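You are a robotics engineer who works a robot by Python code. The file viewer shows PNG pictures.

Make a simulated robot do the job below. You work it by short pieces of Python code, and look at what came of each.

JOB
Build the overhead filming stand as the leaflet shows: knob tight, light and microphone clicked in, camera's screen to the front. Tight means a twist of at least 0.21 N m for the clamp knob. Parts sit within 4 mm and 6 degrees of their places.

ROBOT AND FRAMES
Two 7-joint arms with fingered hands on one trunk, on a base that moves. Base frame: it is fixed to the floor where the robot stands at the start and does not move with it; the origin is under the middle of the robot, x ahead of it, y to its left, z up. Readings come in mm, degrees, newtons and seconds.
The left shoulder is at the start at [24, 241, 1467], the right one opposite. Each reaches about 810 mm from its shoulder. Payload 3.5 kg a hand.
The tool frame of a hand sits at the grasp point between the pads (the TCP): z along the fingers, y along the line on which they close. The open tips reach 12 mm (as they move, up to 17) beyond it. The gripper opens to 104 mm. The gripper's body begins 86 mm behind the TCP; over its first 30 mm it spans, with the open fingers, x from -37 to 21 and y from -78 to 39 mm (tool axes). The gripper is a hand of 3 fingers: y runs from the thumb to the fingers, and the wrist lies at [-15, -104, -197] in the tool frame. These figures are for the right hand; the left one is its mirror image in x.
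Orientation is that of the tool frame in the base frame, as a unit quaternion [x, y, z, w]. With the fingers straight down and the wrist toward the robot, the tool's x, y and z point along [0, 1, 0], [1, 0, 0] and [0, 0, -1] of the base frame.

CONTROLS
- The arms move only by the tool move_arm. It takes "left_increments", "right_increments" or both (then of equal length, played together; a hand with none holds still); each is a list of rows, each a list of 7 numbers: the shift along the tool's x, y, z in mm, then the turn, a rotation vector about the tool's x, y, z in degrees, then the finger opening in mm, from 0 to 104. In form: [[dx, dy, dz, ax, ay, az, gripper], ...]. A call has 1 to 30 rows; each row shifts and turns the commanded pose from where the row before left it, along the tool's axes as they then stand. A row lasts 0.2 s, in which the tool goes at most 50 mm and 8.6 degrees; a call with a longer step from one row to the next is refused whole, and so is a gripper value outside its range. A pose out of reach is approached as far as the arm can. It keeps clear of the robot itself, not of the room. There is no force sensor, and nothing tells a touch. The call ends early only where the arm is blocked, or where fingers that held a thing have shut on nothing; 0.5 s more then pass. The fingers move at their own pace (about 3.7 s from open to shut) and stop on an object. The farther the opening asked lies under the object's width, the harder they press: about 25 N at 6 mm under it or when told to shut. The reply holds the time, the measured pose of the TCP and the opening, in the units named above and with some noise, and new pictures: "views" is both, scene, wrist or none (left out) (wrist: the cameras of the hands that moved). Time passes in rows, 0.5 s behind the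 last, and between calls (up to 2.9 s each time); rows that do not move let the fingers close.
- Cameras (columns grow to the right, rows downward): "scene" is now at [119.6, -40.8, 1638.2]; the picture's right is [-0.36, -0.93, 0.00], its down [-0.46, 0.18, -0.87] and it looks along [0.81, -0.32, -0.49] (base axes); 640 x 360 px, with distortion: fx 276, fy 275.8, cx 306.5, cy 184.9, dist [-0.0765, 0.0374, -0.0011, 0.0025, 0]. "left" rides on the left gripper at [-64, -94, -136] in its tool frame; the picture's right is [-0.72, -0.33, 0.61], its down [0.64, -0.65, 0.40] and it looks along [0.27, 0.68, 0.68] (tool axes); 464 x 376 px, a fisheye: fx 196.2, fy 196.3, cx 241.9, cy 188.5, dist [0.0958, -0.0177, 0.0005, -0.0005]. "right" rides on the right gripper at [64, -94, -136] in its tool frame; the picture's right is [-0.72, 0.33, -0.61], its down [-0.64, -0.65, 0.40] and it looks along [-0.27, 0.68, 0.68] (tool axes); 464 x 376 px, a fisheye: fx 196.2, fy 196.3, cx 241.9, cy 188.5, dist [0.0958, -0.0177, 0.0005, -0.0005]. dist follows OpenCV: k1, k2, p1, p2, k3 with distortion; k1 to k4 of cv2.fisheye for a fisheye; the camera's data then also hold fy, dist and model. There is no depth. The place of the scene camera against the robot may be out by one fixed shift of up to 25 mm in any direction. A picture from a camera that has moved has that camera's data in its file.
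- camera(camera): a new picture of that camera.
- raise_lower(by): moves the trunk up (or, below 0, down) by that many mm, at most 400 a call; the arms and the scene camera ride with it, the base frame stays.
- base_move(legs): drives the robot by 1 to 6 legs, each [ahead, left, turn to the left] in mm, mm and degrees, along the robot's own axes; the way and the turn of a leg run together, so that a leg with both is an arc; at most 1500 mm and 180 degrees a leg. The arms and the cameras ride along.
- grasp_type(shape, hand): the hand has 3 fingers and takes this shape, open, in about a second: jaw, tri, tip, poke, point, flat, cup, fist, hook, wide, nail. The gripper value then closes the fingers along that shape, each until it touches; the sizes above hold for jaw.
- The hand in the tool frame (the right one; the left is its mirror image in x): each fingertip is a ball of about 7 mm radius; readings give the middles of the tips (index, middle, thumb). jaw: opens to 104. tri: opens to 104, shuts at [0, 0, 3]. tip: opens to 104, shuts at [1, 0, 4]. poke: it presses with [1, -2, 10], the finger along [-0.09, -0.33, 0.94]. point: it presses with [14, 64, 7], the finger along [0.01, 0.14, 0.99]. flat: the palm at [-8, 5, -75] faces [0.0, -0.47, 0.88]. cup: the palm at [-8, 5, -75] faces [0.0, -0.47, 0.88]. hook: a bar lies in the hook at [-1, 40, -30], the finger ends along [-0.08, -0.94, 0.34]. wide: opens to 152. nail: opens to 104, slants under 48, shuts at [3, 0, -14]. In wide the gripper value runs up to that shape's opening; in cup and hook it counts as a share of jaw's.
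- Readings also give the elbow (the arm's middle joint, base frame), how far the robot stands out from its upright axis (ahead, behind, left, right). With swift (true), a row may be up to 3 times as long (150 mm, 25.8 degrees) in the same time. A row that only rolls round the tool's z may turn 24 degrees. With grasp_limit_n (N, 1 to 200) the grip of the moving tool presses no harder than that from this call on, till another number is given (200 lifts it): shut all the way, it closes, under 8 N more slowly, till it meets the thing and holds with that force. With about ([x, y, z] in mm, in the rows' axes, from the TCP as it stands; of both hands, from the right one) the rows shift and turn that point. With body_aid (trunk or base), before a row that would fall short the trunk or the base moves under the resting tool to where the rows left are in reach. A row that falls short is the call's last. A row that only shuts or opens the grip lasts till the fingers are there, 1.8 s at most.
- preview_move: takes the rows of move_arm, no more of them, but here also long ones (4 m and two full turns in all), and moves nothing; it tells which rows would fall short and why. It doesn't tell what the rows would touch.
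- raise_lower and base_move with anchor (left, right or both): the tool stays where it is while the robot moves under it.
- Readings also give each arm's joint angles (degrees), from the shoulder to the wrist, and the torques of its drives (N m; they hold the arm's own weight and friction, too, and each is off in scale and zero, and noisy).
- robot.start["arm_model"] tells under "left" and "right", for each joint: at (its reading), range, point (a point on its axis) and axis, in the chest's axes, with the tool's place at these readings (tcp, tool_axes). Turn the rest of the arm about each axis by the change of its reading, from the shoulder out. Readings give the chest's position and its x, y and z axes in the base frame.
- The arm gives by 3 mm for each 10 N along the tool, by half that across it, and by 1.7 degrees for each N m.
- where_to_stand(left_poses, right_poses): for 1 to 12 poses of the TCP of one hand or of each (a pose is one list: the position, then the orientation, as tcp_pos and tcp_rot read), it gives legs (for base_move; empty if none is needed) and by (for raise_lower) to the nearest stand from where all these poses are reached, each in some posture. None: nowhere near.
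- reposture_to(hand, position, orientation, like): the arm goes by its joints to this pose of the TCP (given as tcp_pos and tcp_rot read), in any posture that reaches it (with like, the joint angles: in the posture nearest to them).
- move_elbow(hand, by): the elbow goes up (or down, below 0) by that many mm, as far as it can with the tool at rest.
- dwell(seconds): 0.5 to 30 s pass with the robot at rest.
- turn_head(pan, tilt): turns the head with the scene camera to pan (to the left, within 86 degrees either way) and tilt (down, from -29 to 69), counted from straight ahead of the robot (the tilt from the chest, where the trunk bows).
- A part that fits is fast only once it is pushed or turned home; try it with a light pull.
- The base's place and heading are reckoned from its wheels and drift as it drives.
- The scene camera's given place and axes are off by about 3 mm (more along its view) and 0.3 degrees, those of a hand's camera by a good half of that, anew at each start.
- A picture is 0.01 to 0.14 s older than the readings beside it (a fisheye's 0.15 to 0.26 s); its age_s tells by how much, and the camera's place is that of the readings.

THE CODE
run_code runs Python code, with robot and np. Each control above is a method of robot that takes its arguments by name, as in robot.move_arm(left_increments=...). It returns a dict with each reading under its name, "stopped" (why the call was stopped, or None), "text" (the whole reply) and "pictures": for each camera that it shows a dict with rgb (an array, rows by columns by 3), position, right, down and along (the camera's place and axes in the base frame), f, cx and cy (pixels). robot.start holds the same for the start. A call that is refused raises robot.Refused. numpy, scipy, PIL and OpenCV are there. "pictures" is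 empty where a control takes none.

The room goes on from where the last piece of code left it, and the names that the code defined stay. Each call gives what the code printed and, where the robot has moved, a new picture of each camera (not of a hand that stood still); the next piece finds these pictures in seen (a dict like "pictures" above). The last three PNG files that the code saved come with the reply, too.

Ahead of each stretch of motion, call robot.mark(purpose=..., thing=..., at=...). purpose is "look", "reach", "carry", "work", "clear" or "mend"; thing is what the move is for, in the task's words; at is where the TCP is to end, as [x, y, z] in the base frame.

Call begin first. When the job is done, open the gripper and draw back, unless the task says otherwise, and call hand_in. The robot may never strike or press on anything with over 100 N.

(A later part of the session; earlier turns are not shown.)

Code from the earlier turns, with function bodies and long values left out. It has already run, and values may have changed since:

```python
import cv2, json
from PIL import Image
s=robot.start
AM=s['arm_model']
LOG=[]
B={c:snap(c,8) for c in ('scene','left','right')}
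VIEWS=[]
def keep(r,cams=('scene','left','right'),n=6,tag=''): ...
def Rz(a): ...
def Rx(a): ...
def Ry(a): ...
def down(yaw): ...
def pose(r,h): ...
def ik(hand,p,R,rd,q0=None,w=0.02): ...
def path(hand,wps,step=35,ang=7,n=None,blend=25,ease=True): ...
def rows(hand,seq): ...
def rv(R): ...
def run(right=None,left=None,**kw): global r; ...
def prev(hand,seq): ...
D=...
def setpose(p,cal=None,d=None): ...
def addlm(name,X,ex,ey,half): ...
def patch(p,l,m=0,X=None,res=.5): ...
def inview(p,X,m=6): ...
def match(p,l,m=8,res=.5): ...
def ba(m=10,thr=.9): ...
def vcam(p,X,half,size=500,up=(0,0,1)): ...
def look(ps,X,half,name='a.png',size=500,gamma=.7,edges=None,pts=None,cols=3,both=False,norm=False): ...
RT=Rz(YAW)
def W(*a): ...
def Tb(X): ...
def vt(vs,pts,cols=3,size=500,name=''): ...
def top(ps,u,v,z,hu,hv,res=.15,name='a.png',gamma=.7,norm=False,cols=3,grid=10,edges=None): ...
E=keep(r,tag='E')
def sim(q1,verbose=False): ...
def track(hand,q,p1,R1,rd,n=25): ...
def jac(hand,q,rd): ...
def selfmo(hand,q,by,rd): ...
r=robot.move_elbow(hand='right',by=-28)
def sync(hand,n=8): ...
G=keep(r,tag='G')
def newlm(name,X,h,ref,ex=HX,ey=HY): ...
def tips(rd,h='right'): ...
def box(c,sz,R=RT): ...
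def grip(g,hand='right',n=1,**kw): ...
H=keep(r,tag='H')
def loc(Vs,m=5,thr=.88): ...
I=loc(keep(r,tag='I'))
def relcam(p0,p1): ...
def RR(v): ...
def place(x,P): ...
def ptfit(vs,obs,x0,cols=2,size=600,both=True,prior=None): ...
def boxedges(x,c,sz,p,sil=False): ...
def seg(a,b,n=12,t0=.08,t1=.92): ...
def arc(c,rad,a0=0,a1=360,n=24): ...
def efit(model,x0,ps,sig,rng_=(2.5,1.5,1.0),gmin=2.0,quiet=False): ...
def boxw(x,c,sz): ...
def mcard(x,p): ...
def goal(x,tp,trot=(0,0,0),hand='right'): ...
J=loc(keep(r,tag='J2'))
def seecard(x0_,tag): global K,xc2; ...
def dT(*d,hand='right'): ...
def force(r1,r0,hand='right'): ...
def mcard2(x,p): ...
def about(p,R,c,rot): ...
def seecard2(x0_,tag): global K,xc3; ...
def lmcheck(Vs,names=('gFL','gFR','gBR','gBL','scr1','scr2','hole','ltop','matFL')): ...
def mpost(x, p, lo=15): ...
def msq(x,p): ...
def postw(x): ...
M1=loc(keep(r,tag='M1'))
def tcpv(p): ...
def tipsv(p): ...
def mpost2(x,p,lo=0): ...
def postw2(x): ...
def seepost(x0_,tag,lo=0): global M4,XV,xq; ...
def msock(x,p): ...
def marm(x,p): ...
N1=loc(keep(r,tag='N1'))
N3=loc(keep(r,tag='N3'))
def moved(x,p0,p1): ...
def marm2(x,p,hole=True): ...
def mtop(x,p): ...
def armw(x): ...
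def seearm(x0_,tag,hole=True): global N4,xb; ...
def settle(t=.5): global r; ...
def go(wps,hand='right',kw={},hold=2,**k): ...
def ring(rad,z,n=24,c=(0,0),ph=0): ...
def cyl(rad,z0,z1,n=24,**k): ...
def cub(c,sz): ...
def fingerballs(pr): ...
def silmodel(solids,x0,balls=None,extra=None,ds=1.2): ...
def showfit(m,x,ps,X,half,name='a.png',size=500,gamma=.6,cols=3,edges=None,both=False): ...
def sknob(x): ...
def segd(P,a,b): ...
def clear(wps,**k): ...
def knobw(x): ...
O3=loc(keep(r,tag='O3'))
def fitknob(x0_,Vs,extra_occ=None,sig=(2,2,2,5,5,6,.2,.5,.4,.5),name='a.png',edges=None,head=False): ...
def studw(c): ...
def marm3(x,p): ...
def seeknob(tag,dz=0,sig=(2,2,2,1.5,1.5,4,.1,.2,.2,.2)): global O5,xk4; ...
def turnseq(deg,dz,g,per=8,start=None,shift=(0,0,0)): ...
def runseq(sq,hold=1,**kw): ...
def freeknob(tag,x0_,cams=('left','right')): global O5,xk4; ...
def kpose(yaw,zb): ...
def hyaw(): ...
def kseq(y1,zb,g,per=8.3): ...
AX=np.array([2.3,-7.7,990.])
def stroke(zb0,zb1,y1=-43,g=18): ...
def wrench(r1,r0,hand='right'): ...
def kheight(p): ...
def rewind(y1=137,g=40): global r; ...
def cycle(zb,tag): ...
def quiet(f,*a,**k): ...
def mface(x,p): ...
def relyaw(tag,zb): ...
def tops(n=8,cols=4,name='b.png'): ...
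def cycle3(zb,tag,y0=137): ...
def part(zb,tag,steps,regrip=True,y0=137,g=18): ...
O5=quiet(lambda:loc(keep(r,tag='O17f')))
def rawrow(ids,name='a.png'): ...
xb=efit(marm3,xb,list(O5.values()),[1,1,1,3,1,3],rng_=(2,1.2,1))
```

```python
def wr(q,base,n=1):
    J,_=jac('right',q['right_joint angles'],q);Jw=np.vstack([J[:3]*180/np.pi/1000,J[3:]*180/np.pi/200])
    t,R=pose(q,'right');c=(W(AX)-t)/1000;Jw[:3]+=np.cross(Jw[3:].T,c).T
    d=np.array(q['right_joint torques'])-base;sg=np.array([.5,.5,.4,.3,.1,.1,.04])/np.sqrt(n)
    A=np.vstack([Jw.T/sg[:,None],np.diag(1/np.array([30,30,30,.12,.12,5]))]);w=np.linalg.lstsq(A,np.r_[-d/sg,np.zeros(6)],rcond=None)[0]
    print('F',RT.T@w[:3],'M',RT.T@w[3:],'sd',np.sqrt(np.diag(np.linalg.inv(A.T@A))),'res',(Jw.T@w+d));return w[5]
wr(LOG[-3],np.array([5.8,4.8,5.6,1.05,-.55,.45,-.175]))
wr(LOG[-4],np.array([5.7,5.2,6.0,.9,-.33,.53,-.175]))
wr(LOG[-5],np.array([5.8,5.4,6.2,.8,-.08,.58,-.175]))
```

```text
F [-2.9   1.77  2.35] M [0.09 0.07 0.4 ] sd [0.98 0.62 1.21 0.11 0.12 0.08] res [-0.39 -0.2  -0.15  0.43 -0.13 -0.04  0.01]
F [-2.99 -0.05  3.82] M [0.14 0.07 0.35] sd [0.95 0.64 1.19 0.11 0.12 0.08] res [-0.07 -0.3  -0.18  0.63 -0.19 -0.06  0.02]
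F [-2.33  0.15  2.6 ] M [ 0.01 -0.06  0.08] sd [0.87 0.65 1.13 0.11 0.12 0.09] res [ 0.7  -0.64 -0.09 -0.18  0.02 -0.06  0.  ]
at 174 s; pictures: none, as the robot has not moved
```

```python
AX=np.array([2.5,-8.0,990.]);Oref=O5
base=np.mean([LOG[-1]['right_joint torques'],[5.9,4.57,4.96,1.32,-0.79,0.28,-0.25]],0);base[6]=-.178
p,R=kpose(hyaw(),973.3);quiet(runseq,[(p,R,34),(p,R,18)]);relyaw('O19',974.4);wr(r,base)
for k in range(4):
    quiet(runseq,kseq(hyaw()-(7 if k==0 else 4),973.3,18,per=4),hold=0);relyaw('O19',974.4)
    if wr(r,base)>.29:break
tops(k+2,k+2)
```

```text
>>> O19 -1 23.3 [[5.7, 19.4, 3.8], [-10.8, 20.1, 4.0], [0.6, -18.5, 2.4]] [-1.15, 0.2, -0.25] err [ 0.76  0.38 -0.1 ] [ 0.23 -0.25  0.02]
F [-1.37  1.28  0.23] M [ 0.03  0.02 -0.03] sd [0.94 0.61 1.17 0.11 0.11 0.08] res [-0.24 -0.13  0.    0.11 -0.04 -0.02  0.  ]

>>> O19 -8 22.5 [[6.6, 17.5, 4.6], [-10.0, 20.5, 4.6], [-1.7, -17.7, 1.8]] [-1.81, 0.03, -0.21] err [-0.    0.43  0.3 ] [ 0.23 -0.11  0.19]
F [-1.72  2.1  -2.43] M [0.14 0.1  0.08] sd [0.91 0.61 1.14 0.11 0.11 0.08] res [-0.69 -0.84 -0.44  0.51 -0.18 -0.09  0.01]

>>> O19 -12 22.5 [[6.0, 17.8, 4.5], [-10.4, 21.0, 3.9], [-2.0, -17.8, 3.0]] [-2.02, -0.38, -0.1] err [-0.78  0.68  0.7 ] [ 0.21 -0.28  0.02]
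F [-1.52  3.65 -2.52] M [0.13 0.12 0.26] sd [0.89 0.61 1.12 0.11 0.11 0.08] res [-1.34 -0.69 -0.26  0.57 -0.2  -0.08  0.01]

>>> O19 -16 22.5 [[6.6, 17.8, 3.4], [-10.4, 21.0, 3.9], [-2.0, -17.8, 3.0]] [-1.96, -0.78, -0.08] err [ 0.04  2.17 -0.3 ] [ 0.29 -0.22  0.49]
F [ 0.78  4.52 -4.78] M [0.14 0.12 0.35] sd [0.87 0.61 1.11 0.11 0.11 0.08] res [-1.14 -0.87 -0.41  0.53 -0.2  -0.09  0.01]
at 178 s; pictures: scene, right, b.png
```

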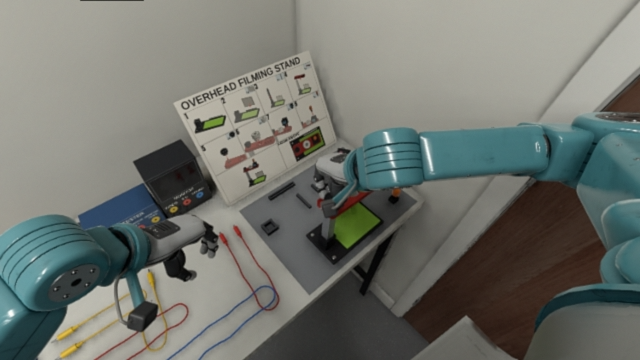

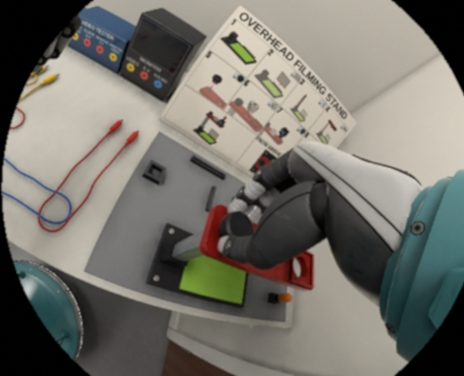

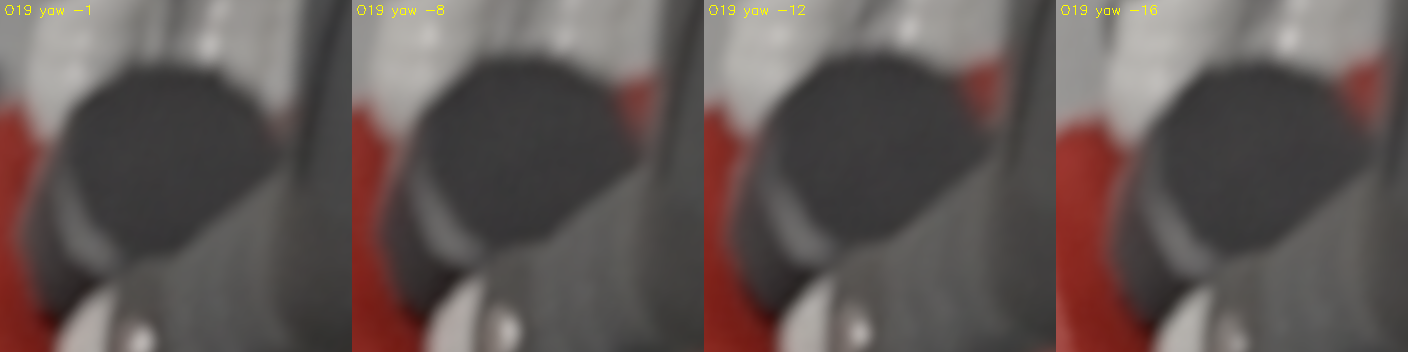

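```python
LD=[r]
for i in range(2): settle();LD.append(r)
# gravity model of the joint torques from unloaded readings
def gfeat(q):
    m=AM['right'];C=np.array(q['chest axes']).T;T=np.eye(4);ax=[];pt=[];Rk_=[]
    for i in range(7):
        a=np.array(m['axis'][i],float);a/=np.linalg.norm(a);p=np.array(m['point'][i],float)
        ax.append(C@T[:3,:3]@a);pt.append(C@(T@np.r_[p,1])[:3]/1000)
        Ri=RR(a*(q['right_joint angles'][i]-m['at'][i]));Ti=np.eye(4);Ti[:3,:3]=Ri;Ti[:3,3]=p-Ri@p;T=T@Ti;Rk_.append(C@T[:3,:3])
    g=np.array([0,0,9.81]);Y=np.zeros((7,29));Y[:,28]=1
    for i in range(7):
        for k in range(i,7):
            Y[i,4*k]=ax[i]@np.cross(pt[k]-pt[i],g);Y[i,4*k+1:4*k+4]=.05*np.cross(Rk_[k].T,g)@ax[i]
    return Y
FREE=[s]+[q for q in LOG if (q['right_opening']>27 and not 57<q['clock']<59) or 22<q['clock']<25 or 67<q['clock']<72]
YF=np.array([gfeat(q) for q in FREE]);TF=np.array([q['right_joint torques'] for q in FREE]);sg=np.array([.5,.5,.4,.3,.1,.1,.04])
GW=[np.linalg.solve(YF[:,i].T@YF[:,i]+sg[i]**2*np.eye(29),YF[:,i].T@TF[:,i]) for i in range(7)]
grav=lambda q:np.array([gfeat(q)[i]@GW[i] for i in range(7)])
print(len(FREE),'rms',np.std([TF[k]-grav(q) for k,q in enumerate(FREE)],0))
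for q in LOG:
    if q['clock']>150: print(q['clock'],q['right_opening'],end=' ');wr(q,grav(q))
```

```text
settled T [  1.01  -3.63 991.6 ] err [-0.26  2.15 -0.3 ] [ 0.31 -0.19  0.49] open 22.5 tau [7.41, 6.07, 6.36, 0.59, -1.88, -0.7, -0.09] tips [[6.6, 17.8, 3.4], [-10.4, 21.0, 3.9], [-1.0, -17.7, 2.8]]
settled T [  0.91  -3.64 991.6 ] err [-0.36  2.14 -0.3 ] [ 0.31 -0.19  0.49] open 23.0 tau [6.64, 6.28, 6.25, 0.6, -2.11, -0.54, -0.03] tips [[6.4, 17.8, 4.3], [-10.4, 21.0, 3.9], [0.2, -17.2, 2.1]]
45 rms [0.33 0.31 0.22 0.22 0.1  0.06 0.04]
150.3 39.2 F [ 0.7  -0.57 -0.75] M [0.03 0.02 0.02] sd [0.76 0.67 1.04 0.11 0.11 0.08] res [-0.13 -0.17 -0.2   0.08 -0.04 -0.01  0.  ]
153.3 39.2 F [-0.25  0.48 -0.11] M [ 0.01 -0.01  0.  ] sd [0.71 0.6  0.83 0.1  0.12 0.07] res [ 0.11 -0.12 -0.08 -0.02 -0.   -0.    0.  ]
154.7 25.5 F [-0.45  0.36 -0.46] M [-0.08 -0.01  0.04] sd [0.71 0.6  0.83 0.1  0.12 0.07] res [-0.26  0.18  0.17 -0.26  0.04  0.   -0.01]
156.3 24.9 F [ 0.11  0.01 -0.41] M [-0.    0.02  0.03] sd [0.68 0.63 0.88 0.11 0.12 0.08] res [-0.3   0.25  0.14  0.11 -0.    0.02 -0.  ]
157.8 24.9 F [ 0.33  0.85 -0.56] M [-0.04  0.03 -0.02] sd [0.88 0.65 1.12 0.11 0.12 0.09] res [-0.74  0.46  0.24 -0.03  0.03  0.05 -0.01]
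159.5 25.7 F [0.41 0.18 0.12] M [ 0.04 -0.   -0.06] sd [0.94 0.61 1.17 0.11 0.12 0.08] res [ 0.19 -0.44 -0.1   0.06 -0.02 -0.04 -0.  ]
161.1 25.4 F [-0.11  0.04 -0.1 ] M [0.04 0.   0.09] sd [0.76 0.67 1.04 0.11 0.11 0.08] res [ 0.   -0.5  -0.17 -0.01 -0.03 -0.03 -0.  ]
162.4 40.0 F [ 0.24 -0.26 -0.28] M [ 0.02 -0.01 -0.01] sd [0.76 0.67 1.04 0.11 0.11 0.08] res [-0.06 -0.31  0.04 -0.03 -0.01 -0.02 -0.  ]
165.3 40.8 F [0.14 0.36 0.03] M [ 0.05  0.02 -0.02] sd [0.71 0.59 0.83 0.1  0.12 0.07] res [ 0.31  0.12 -0.27  0.27 -0.02  0.01  0.  ]
166.8 25.9 F [-0.64 -0.26 -0.26] M [0.08 0.04 0.  ] sd [0.71 0.59 0.83 0.1  0.12 0.07] res [-0.12  0.12  0.17  0.5  -0.05  0.01  0.01]
168.6 26.0 F [-0.48  0.07  0.01] M [-0.08  0.01 -0.02] sd [0.68 0.63 0.88 0.11 0.12 0.08] res [ 0.04  0.42 -0.32 -0.26  0.08  0.03 -0.01]
170.4 24.3 F [-1.96  0.74  2.21] M [-0.   -0.04  0.08] sd [0.87 0.65 1.13 0.11 0.12 0.09] res [ 0.12 -0.45  0.19 -0.16  0.02 -0.04 -0.  ]
171.1 23.5 F [-2.69  0.45  3.5 ] M [0.15 0.07 0.36] sd [0.95 0.64 1.19 0.11 0.12 0.08] res [-0.44 -0.43  0.11  0.66 -0.2  -0.07  0.02]
171.9 23.5 F [-2.65  2.01  2.16] M [0.1  0.06 0.41] sd [0.98 0.62 1.21 0.11 0.12 0.08] res [-0.51 -0.4   0.    0.44 -0.14 -0.06  0.01]
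173.0 16.5 F [ 8.97  7.97 -1.03] M [ 0.05 -0.04  0.07] sd [0.92 0.6  1.17 0.11 0.11 0.08] res [ 0.42 -0.97  0.09 -0.06  0.02 -0.08 -0.  ]
174.3 44.6 F [-0.02 -0.04  0.16] M [-0.02 -0.05 -0.05] sd [0.94 0.61 1.17 0.11 0.11 0.08] res [ 0.54 -0.19  0.03 -0.19  0.06 -0.01 -0.  ]
176.2 23.3 F [-1.21  1.26  0.36] M [ 0.03 -0.   -0.04] sd [0.94 0.61 1.17 0.11 0.11 0.08] res [ 0.09 -0.38 -0.06  0.06 -0.02 -0.04 -0.  ]
177.1 22.5 F [-1.52  1.99 -2.21] M [0.11 0.06 0.05] sd [0.91 0.61 1.14 0.11 0.11 0.08] res [-0.36 -0.83 -0.33  0.36 -0.13 -0.09  0.  ]
177.8 22.5 F [-1.35  3.48 -2.18] M [0.09 0.08 0.22] sd [0.89 0.61 1.12 0.11 0.11 0.08] res [-1.01 -0.54 -0.06  0.37 -0.13 -0.06  0.  ]
178.4 22.5 F [ 0.91  4.31 -4.34] M [0.08 0.06 0.3 ] sd [0.87 0.61 1.11 0.11 0.11 0.08] res [-0.8  -0.58 -0.11  0.3  -0.11 -0.06  0.  ]
178.9 22.5 F [ 0.71  4.15 -4.34] M [0.06 0.03 0.27] sd [0.87 0.61 1.11 0.11 0.11 0.08] res [-0.2  -0.51 -0.19  0.15 -0.06 -0.05  0.  ]
179.4 23.0 F [-0.54  3.89 -3.19] M [0.07 0.11 0.3 ] sd [0.87 0.61 1.11 0.11 0.11 0.08] res [-1.   -0.09 -0.33  0.42 -0.15 -0.02  0.01]
at 179 s; pictures: scene
```

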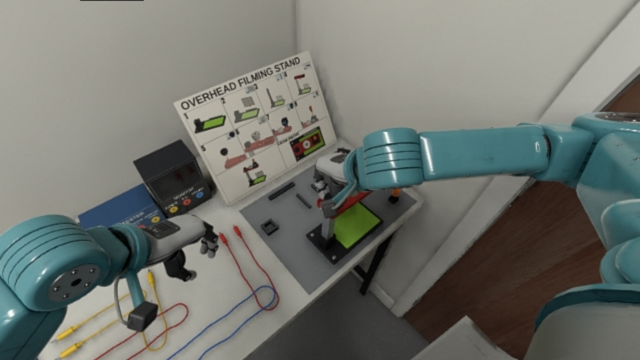

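```python
for k in range(2):
    quiet(runseq,kseq(hyaw()-4,973.3,18,per=4),hold=0);relyaw('O19',974.4)
    if wr(r,grav(r))>.38:break
tops(k+3,k+3)
```

```text
>>> O19 -20 22.8 [[6.4, 17.8, 4.3], [-12.1, 21.6, 4.1], [0.2, -17.2, 2.1]] [-2.13, -0.73, -0.03] err [-0.48  1.66 -0.5 ] [ 0.32 -0.07  0.61]
F [-0.1   4.01 -3.74] M [0.1  0.08 0.33] sd [0.85 0.62 1.1  0.11 0.11 0.08] res [-0.66 -0.65 -0.42  0.35 -0.14 -0.06  0.  ]

>>> O19 -24 22.7 [[7.4, 17.6, 4.2], [-12.1, 21.6, 4.1], [0.2, -17.2, 2.1]] [-2.18, -0.98, 0.02] err [-0.49  2.1  -0.4 ] [ 0.22 -0.14  0.39]
F [-0.71  4.82 -2.56] M [0.1  0.05 0.41] sd [0.83 0.62 1.08 0.11 0.11 0.08] res [-0.87 -0.96 -0.01  0.22 -0.11 -0.08 -0.  ]
at 181 s; pictures: scene, right, b.png
```

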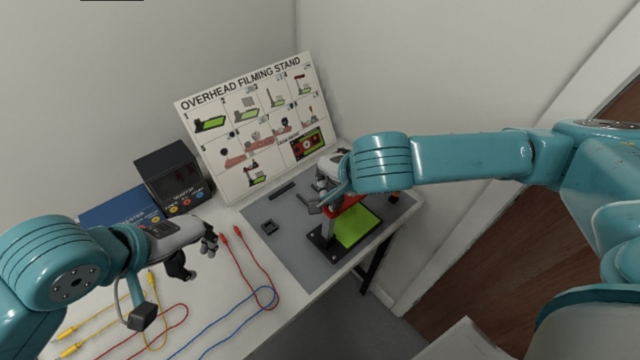

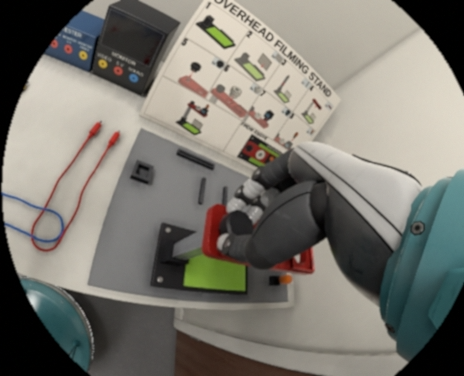

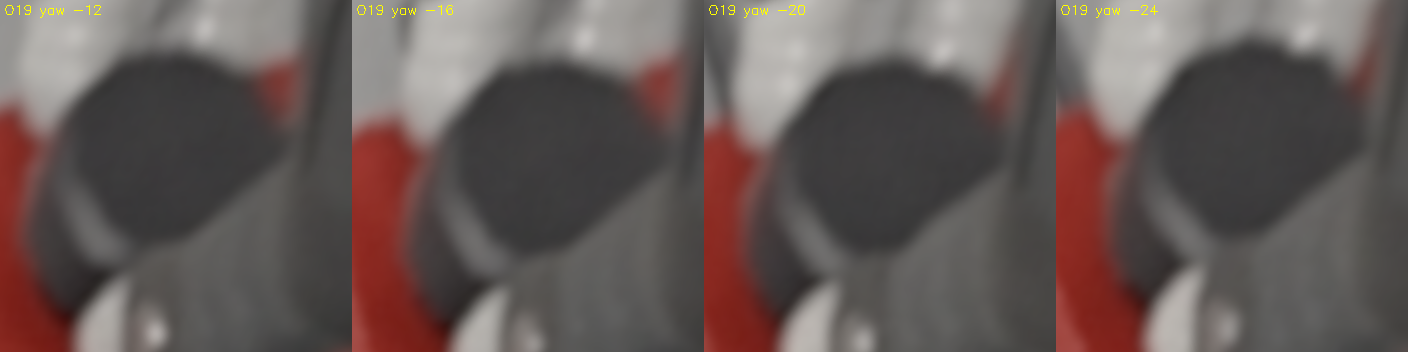

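```python
robot.mark(purpose='clear',thing='clamp knob',at=W(2,-6,1025).tolist())
quiet(grip,44);sync('right');wr(r,grav(r))
freeknob('O20',[2.4,-8.3,974.4,0,0,-8],('left','right'))
LV=[I['right'],J['right'],K['right'],N3['right'],B['right'],B['left']]
va=look(LV,W(66,-246,820),32,'a.png',gamma=1.2)
vb=look([G['right'],H['right'],E['right'],O3['right'],B['right'],O3['left']],W(178,-228,830),45,'b.png',gamma=.55)
vc=look(LV[:5]+[O3['left']],W(-22,-245,828),35,'c.png',gamma=.6)
```

```text
sync right [-0.32  0.03 -0.13] [-0.08 -0.02 -0.17] rms 1.25
F [-0.26 -0.26  0.54] M [ 0.02 -0.01  0.02] sd [0.83 0.62 1.08 0.11 0.11 0.08] res [-0.05 -0.4   0.05 -0.01 -0.01 -0.03 -0.  ]
loc scene 32 [ 0.06  0.11 -0.1   0.   -0.01  0.01] 0.04
loc left 24 [ 0.05 -0.03 -0.26  0.08  0.05  0.09] 0.09
loc right 30 [-0.41 -0.43 -0.36 -0.09  0.12  0.05] 0.09
efit [  1.84  -8.38 974.15   0.84  -1.22  -4.71  15.57   8.97  21.8    9.85] sd [0.13 0.21 0.21 0.56 0.51 1.16 0.06 0.17 0.15 0.12] 
    [(48, 52, 0.16), (66, 75, 0.17)]
axis [-1.26 -0.79 57.28]
at 182 s; pictures: scene, right, a.png, b.png, c.png
```

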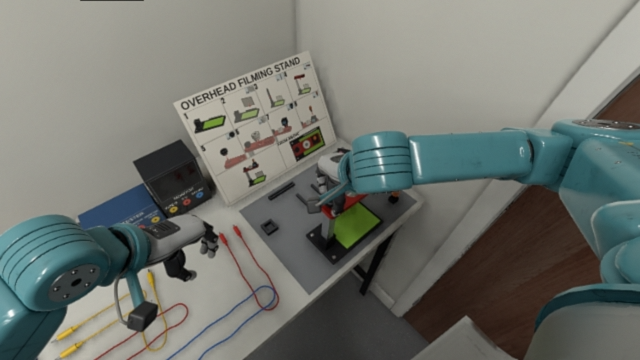

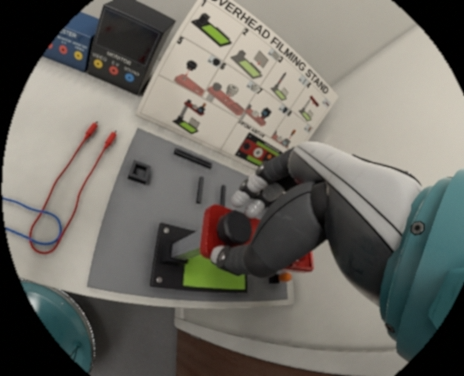

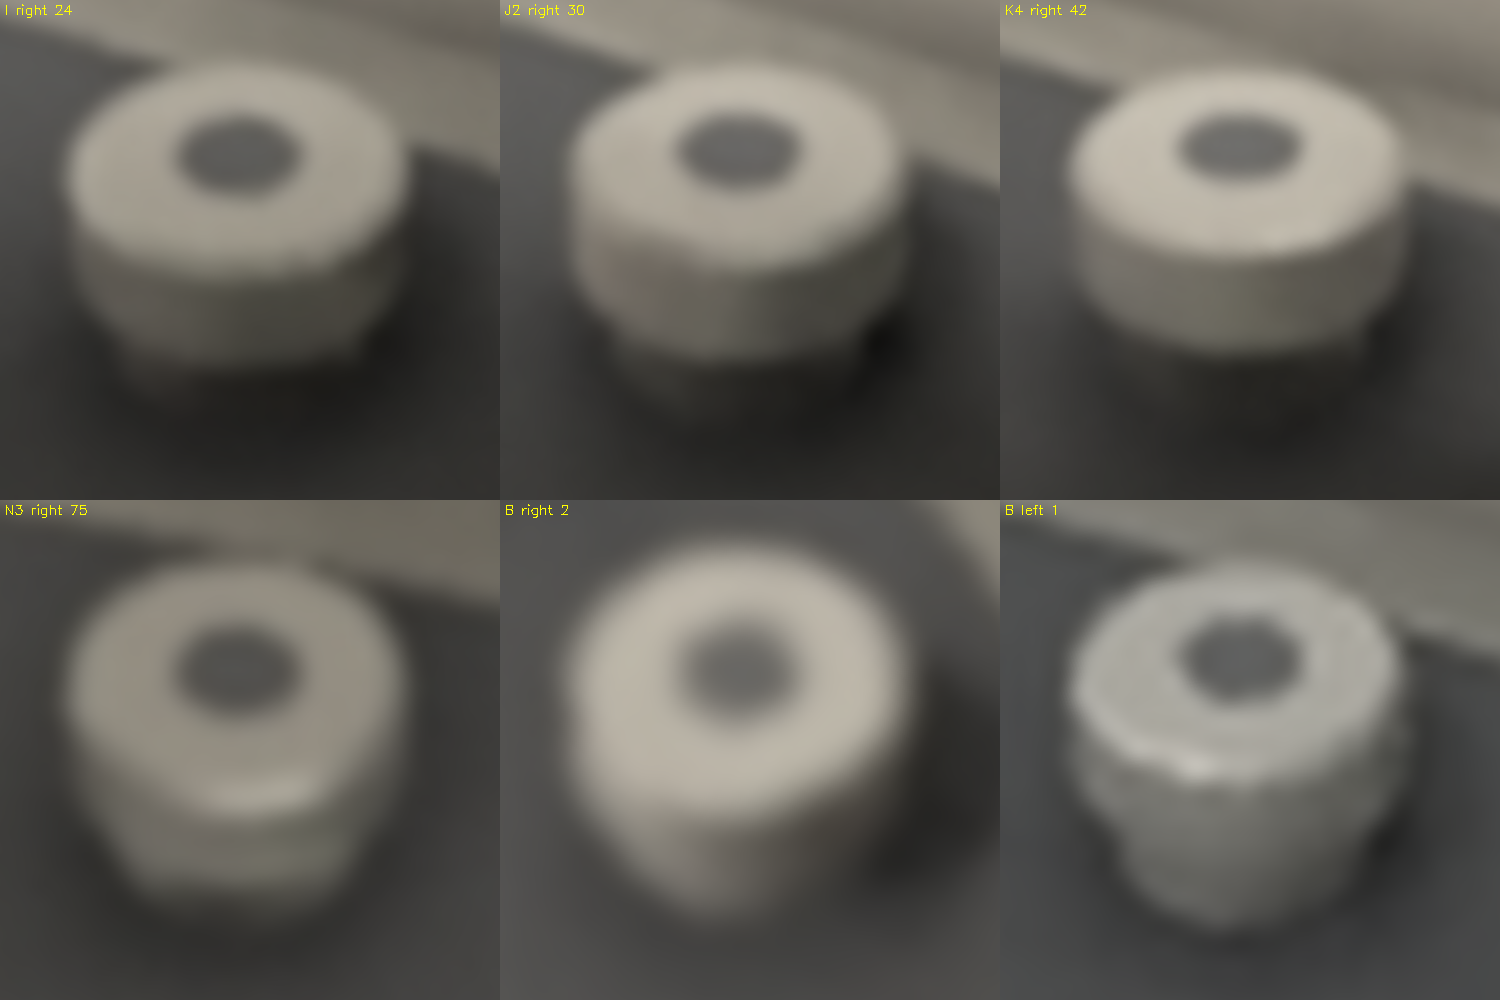

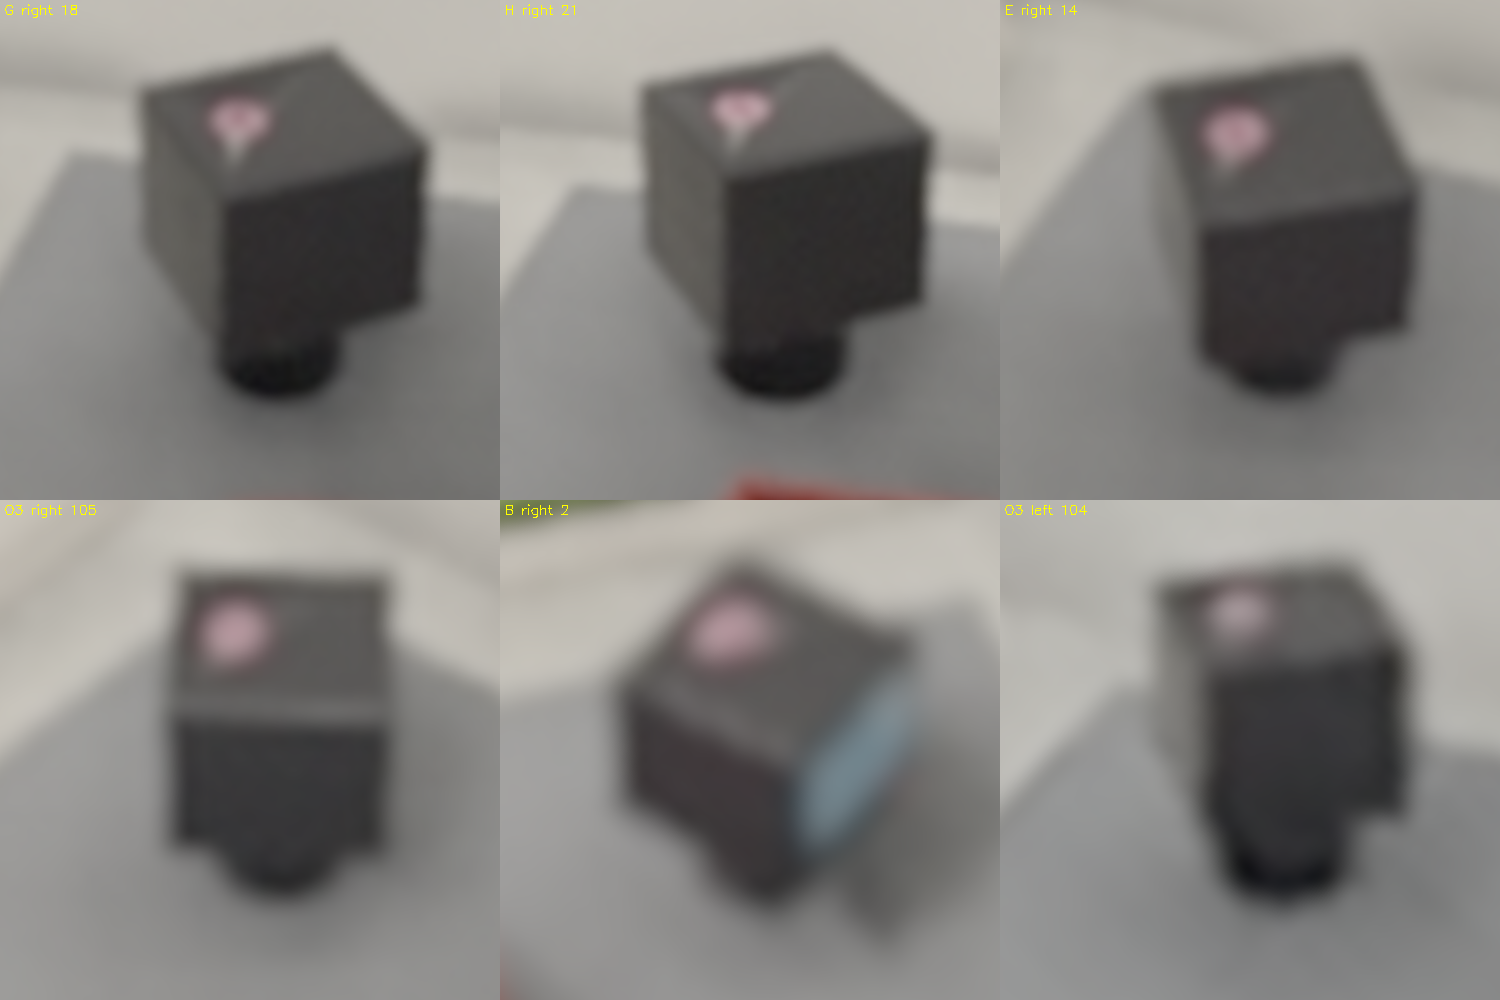

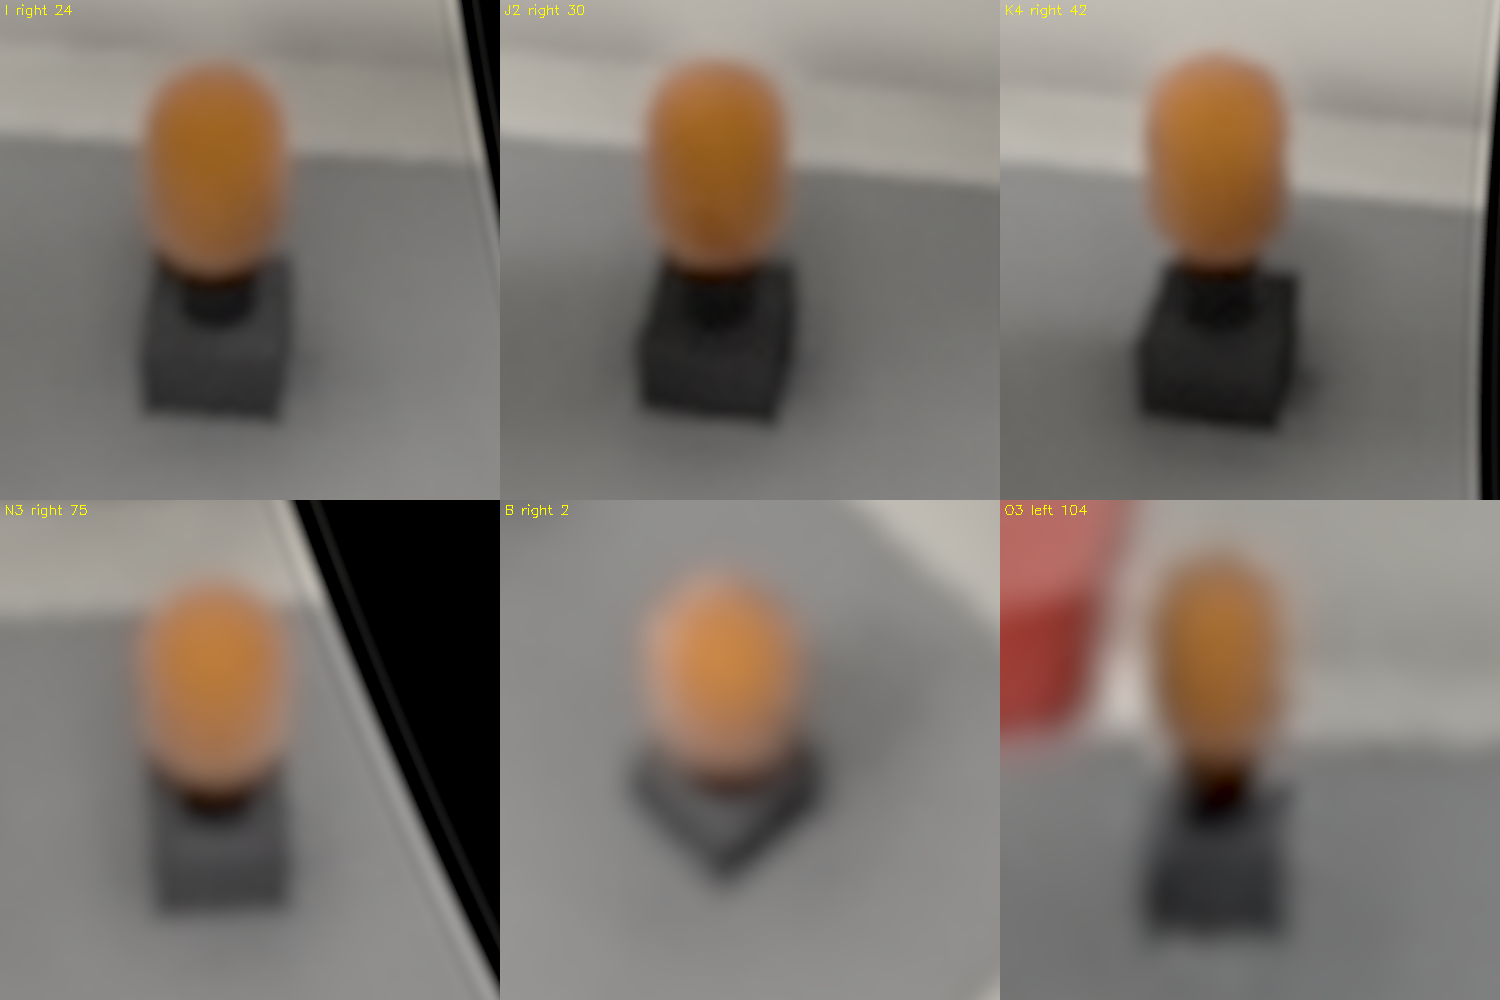

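```python
Lt=vt(va,[(239,156),(739,152),(1240,149),(238,671),(739,672),(1240,659)],name='light button')
def slight(x): return [np.vstack([cyl(x[6],x[7],x[8]-1,32),ring(x[6]-1,x[8],32)]),cyl(x[9],0,x[7]+1,32)]
btn=lambda x,p:arc([0,0,x[10]],x[11],n=20)
xl=np.r_[Tb(Lt)[:2],802.3,0,0,0,22,14,31,15.6,32.5,8]
LV2=LV+[D['right'],D['scene'],D['left'],E['right'],N1['right']]
for it in range(2):
    ml=silmodel(slight,xl,extra=btn);xl=efit(ml,xl,LV2,[1,1,.05,.01,.01,.01,1,2,2,1,2,1],rng_=(1.8,1.3,1),quiet=it==0)
showfit(ml,xl,LV2[:9],W(xl[:3])+[0,0,16],32,gamma=.8)
c4=[vt(vb,[(137,91),(637,86),(1150,86),(172,567),(743,553),(1150,577)],name='back far'),vt(vb,[(335,43),(832,45),(1360,53),(395,570),(922,640),(1355,560)],name='front far'),vt(vb,[(431,146),(935,131),(1420,185),(392,722),(800,778),(1410,645)],name='front near'),vt(vb,[(226,205),(727,182),(1203,232),(168,715),(613,683),(1208,678)],name='back near')]
SH=vt(vb,[(240,119),(741,108),(1236,132),(236,630),(735,627),(1240,607)],name='shoe')
c4=Tb(np.array(c4));print(c4.mean(0),[np.linalg.norm(c4[i]-c4[i-1]) for i in range(4)]);d=c4[0]+c4[3]-c4[1]-c4[2];ya=np.degrees(np.arctan2(d[1],d[0]));print(ya)
# camera: origin at lens foot, x toward its back; depth,width,z0,z1,r lens
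def scam(x): return [cub([0,0,(x[8]+x[9])/2],[x[6],x[7],x[9]-x[8]]),cyl(x[10],0,x[8]+1,24)]
xm=np.r_[c4.mean(0)[:2],802.3,0,0,ya,39,39,16,c4.mean(0)[2]-802.3,12]
CV=[G['right'],H['right'],E['right'],O3['right'],B['right'],O3['left'],B['left'],D['scene'],M1['right']]
for it in range(2):
    mm=silmodel(scam,xm);xm=efit(mm,xm,CV,[1,1,.05,.01,.01,3,2,2,3,2,2],rng_=(1.8,1.3,1),quiet=it==0)
showfit(mm,xm,CV,W(xm[:3])+[0,0,28],42,'b.png');print('shoe local',RR(xm[3:6]).T@(Tb(SH)-xm[:3]))
top([VIEWS[126],VIEWS[108],VIEWS[157]],1,-120,972,34,34,.12,'c.png',gamma=.7,grid=5)
```

```text
light button T [  67.21 -245.31  835.33] res [0.28 0.36 1.92 1.36 1.75 1.04]
efit [  67.57 -245.73  802.4     0.     -0.     -0.     20.76   15.52   32.08   14.95   32.6     7.49] sd [0.05 0.1  0.05 0.01 0.01 0.01 0.05 0.18 0.12 0.11 0.11 0.05] 
    [(99, 106, 0.14), (97, 105, 0.2), (97, 106, 0.19), (77, 82, 0.1), (58, 62, 0.21), (69, 70, 0.15), (75, 83, 0.14), (64, 65, 0.1), (69, 74, 0.16), (67, 71, 0.13), (87, 95, 0.21)]
back far T [ 199.66 -233.23  857.59] res [2.04 1.12 3.7  2.64 1.91 2.92]
front far T [ 168.67 -256.39  857.96] res [1.52 4.83 2.85 3.96 4.37 3.96]
front near T [ 146.08 -226.35  856.91] res [ 3.04  6.01  3.39  2.12 13.23  6.46]
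back near T [ 175.78 -203.1   856.17] res [3.04 4.02 3.32 5.29 3.33 3.34]
shoe T [ 179.19 -225.59  859.01] res [2.   1.14 2.48 1.12 1.65 1.63]
[ 172.55 -229.77  857.16] [np.float64(38.47694725502409), np.float64(38.68921275006748), np.float64(37.59913326625138), np.float64(37.72234081561877)]
37.40831801044042
efit [ 172.8  -229.75  802.37   -0.     -0.     37.46   38.14   37.61   21.25   55.48   10.22] sd [0.06 0.14 0.05 0.01 0.01 0.22 0.1  0.21 0.15 0.13 0.15] 
    [(103, 107, 0.15), (109, 117, 0.2), (84, 91, 0.19), (74, 74, 0.14), (54, 64, 0.19), (56, 58, 0.15), (63, 64, 0.12), (29, 56, 0.49), (75, 78, 0.15)]
shoe local [ 7.61 -0.58 56.64]
at 182 s; pictures: a.png, b.png, c.png
```

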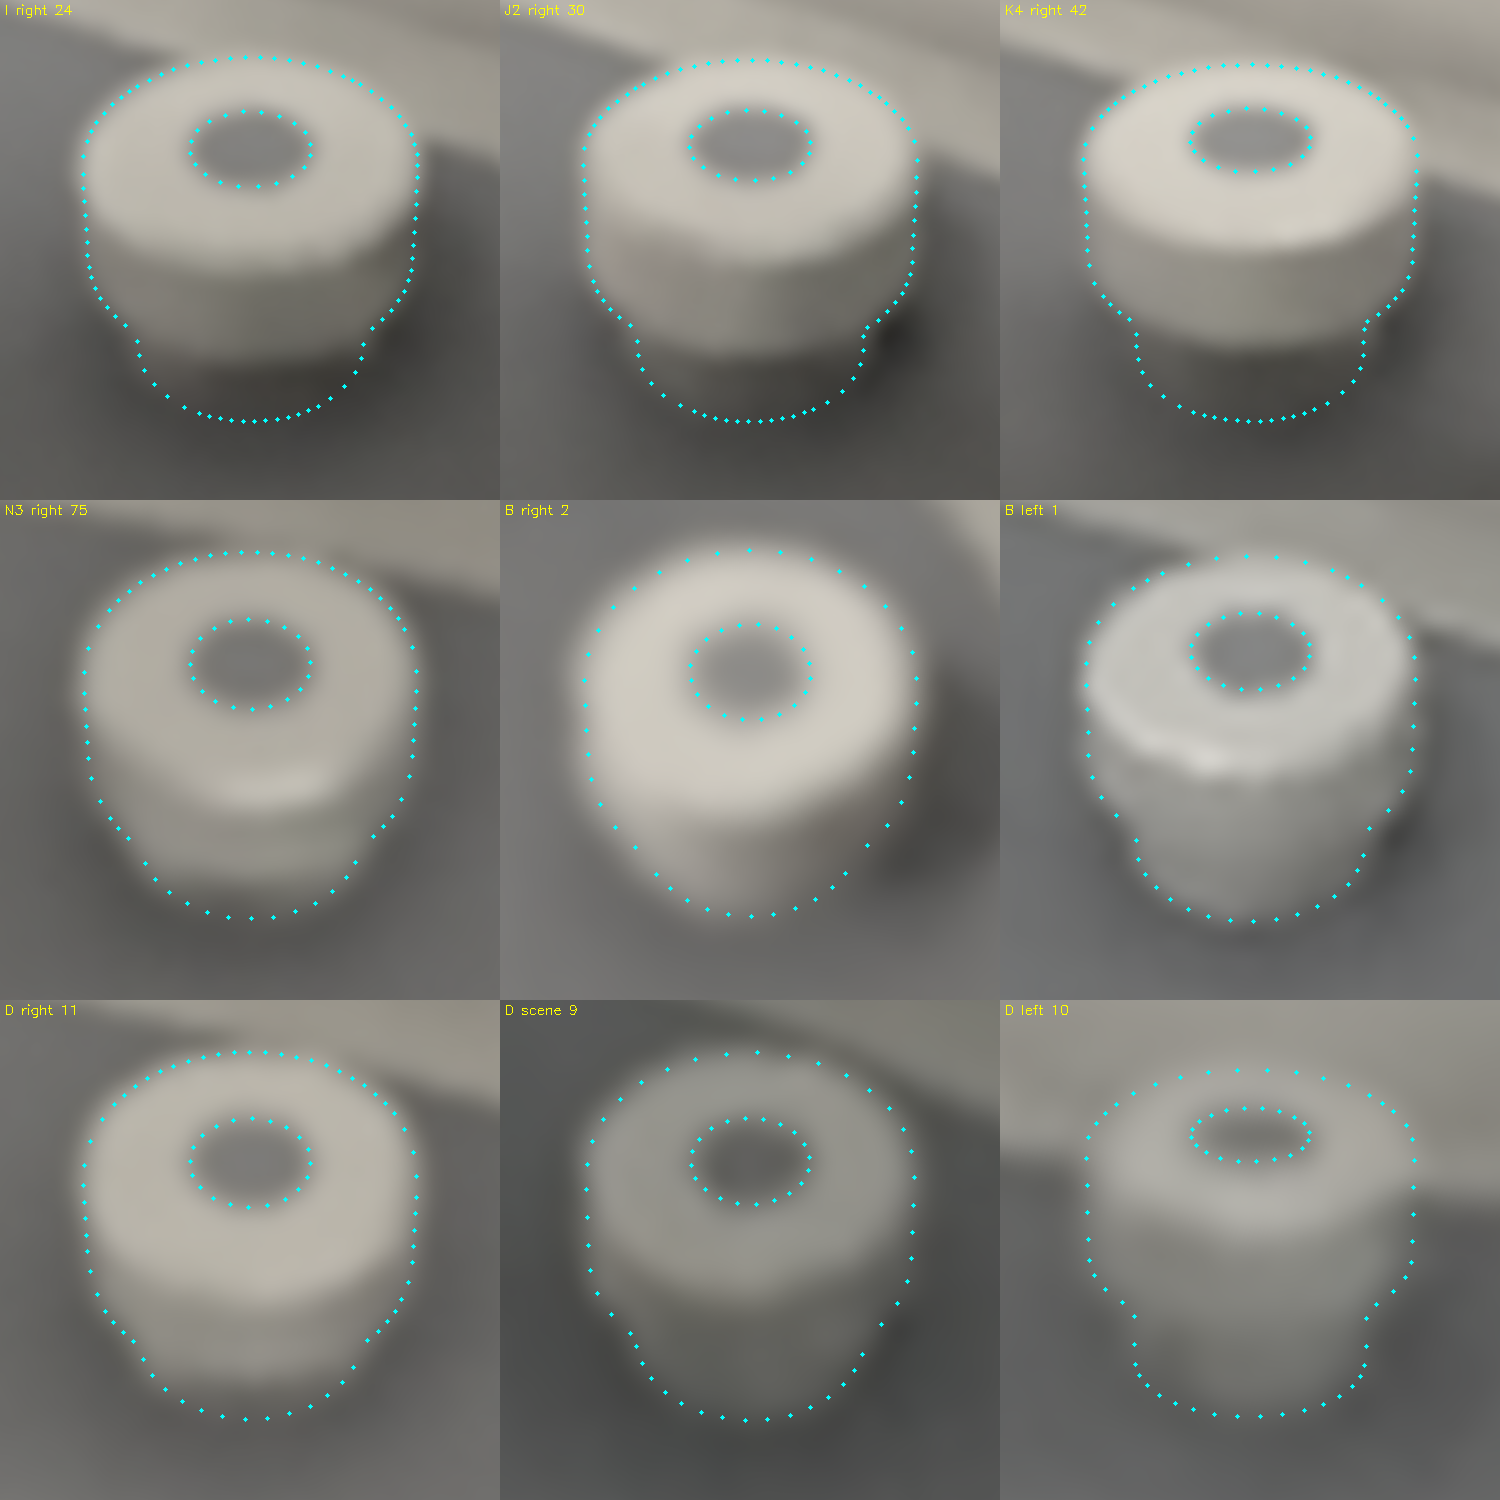

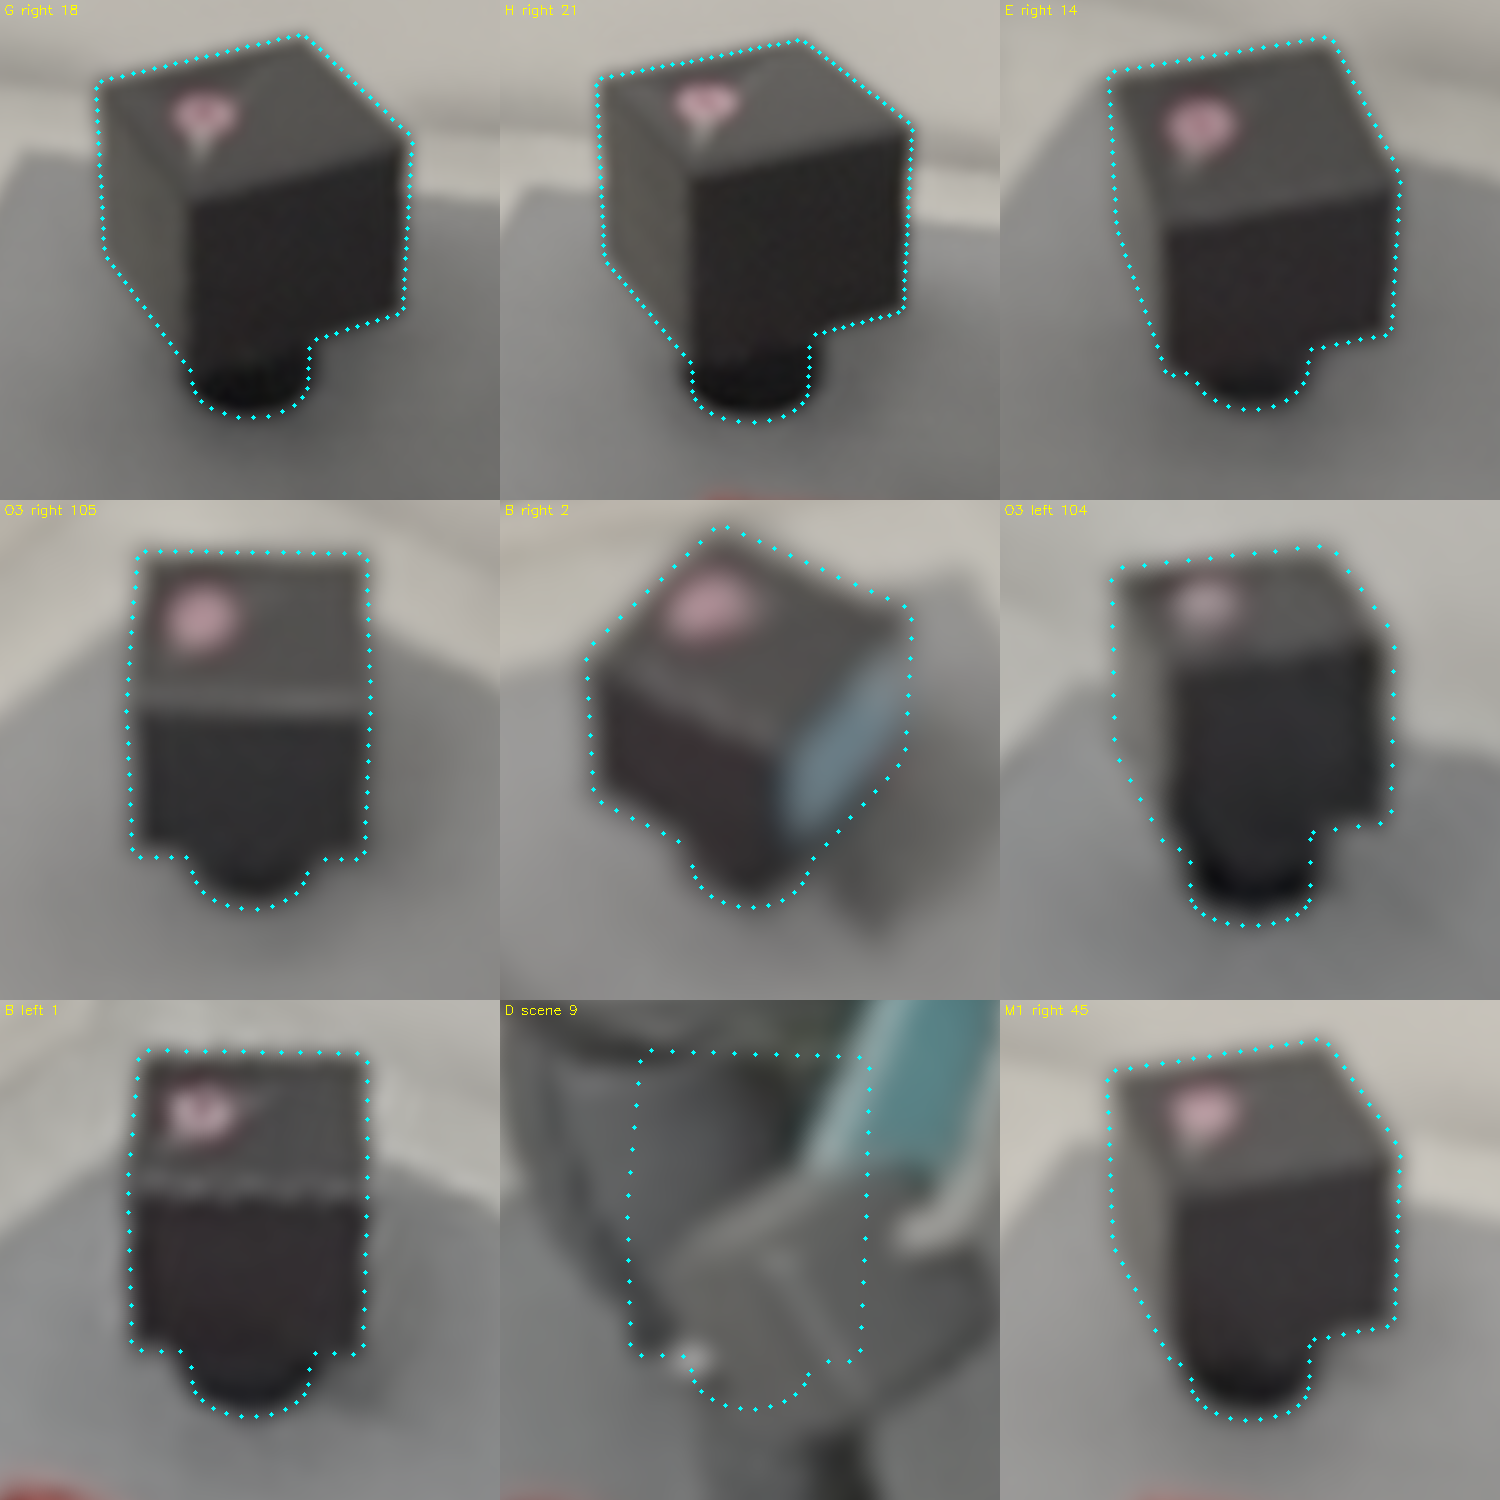

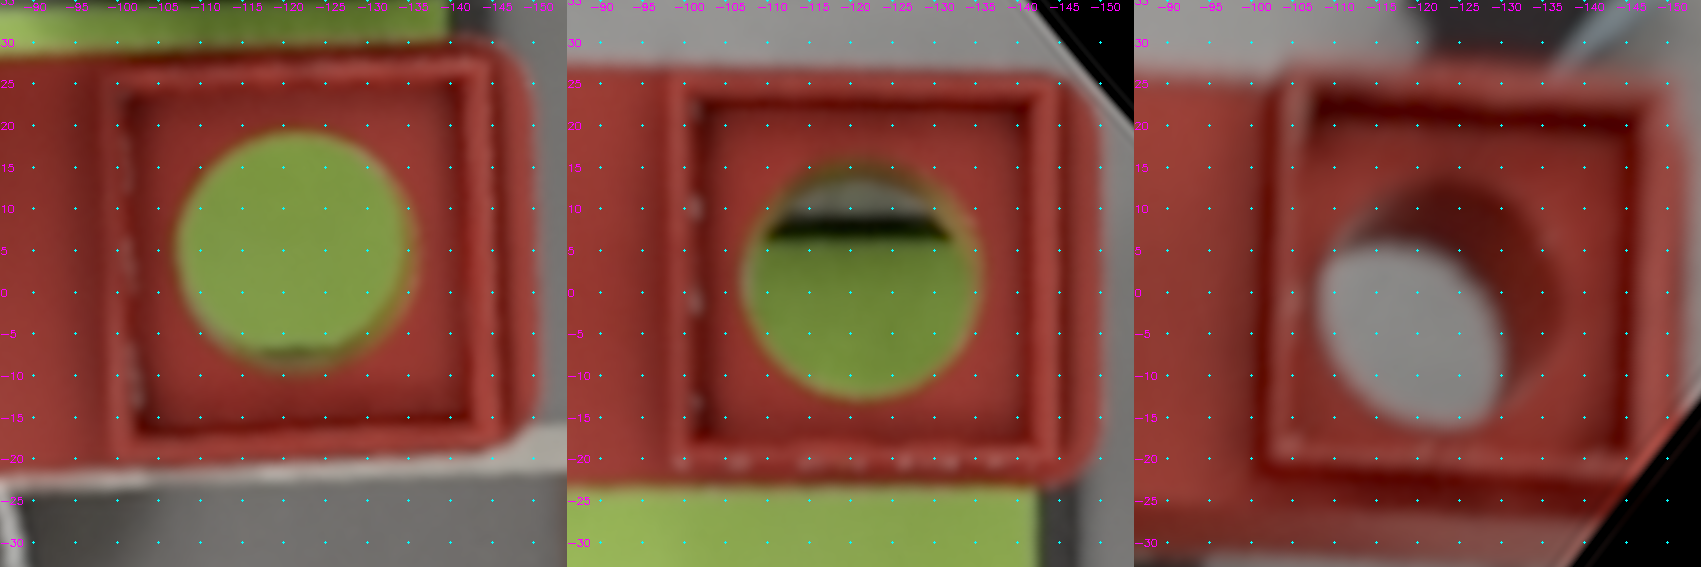

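```python
P={c:robot.camera(camera=c)['pictures'][c] for c in ['scene','left','right']}
Image.fromarray(P['scene']['rgb']).resize((1920,1080),Image.LANCZOS).save('a.png')
Image.fromarray(np.hstack([P['left']['rgb'],P['right']['rgb']])).resize((1856,752),Image.LANCZOS).save('b.png')
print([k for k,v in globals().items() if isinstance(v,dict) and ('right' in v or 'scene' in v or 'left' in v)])
```

```text
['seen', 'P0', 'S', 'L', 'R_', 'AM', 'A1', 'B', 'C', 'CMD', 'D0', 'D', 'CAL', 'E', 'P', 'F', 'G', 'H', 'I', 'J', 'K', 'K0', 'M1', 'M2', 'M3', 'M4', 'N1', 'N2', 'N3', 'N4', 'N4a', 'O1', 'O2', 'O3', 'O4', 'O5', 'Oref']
at 182 s; pictures: a.png, b.png
```

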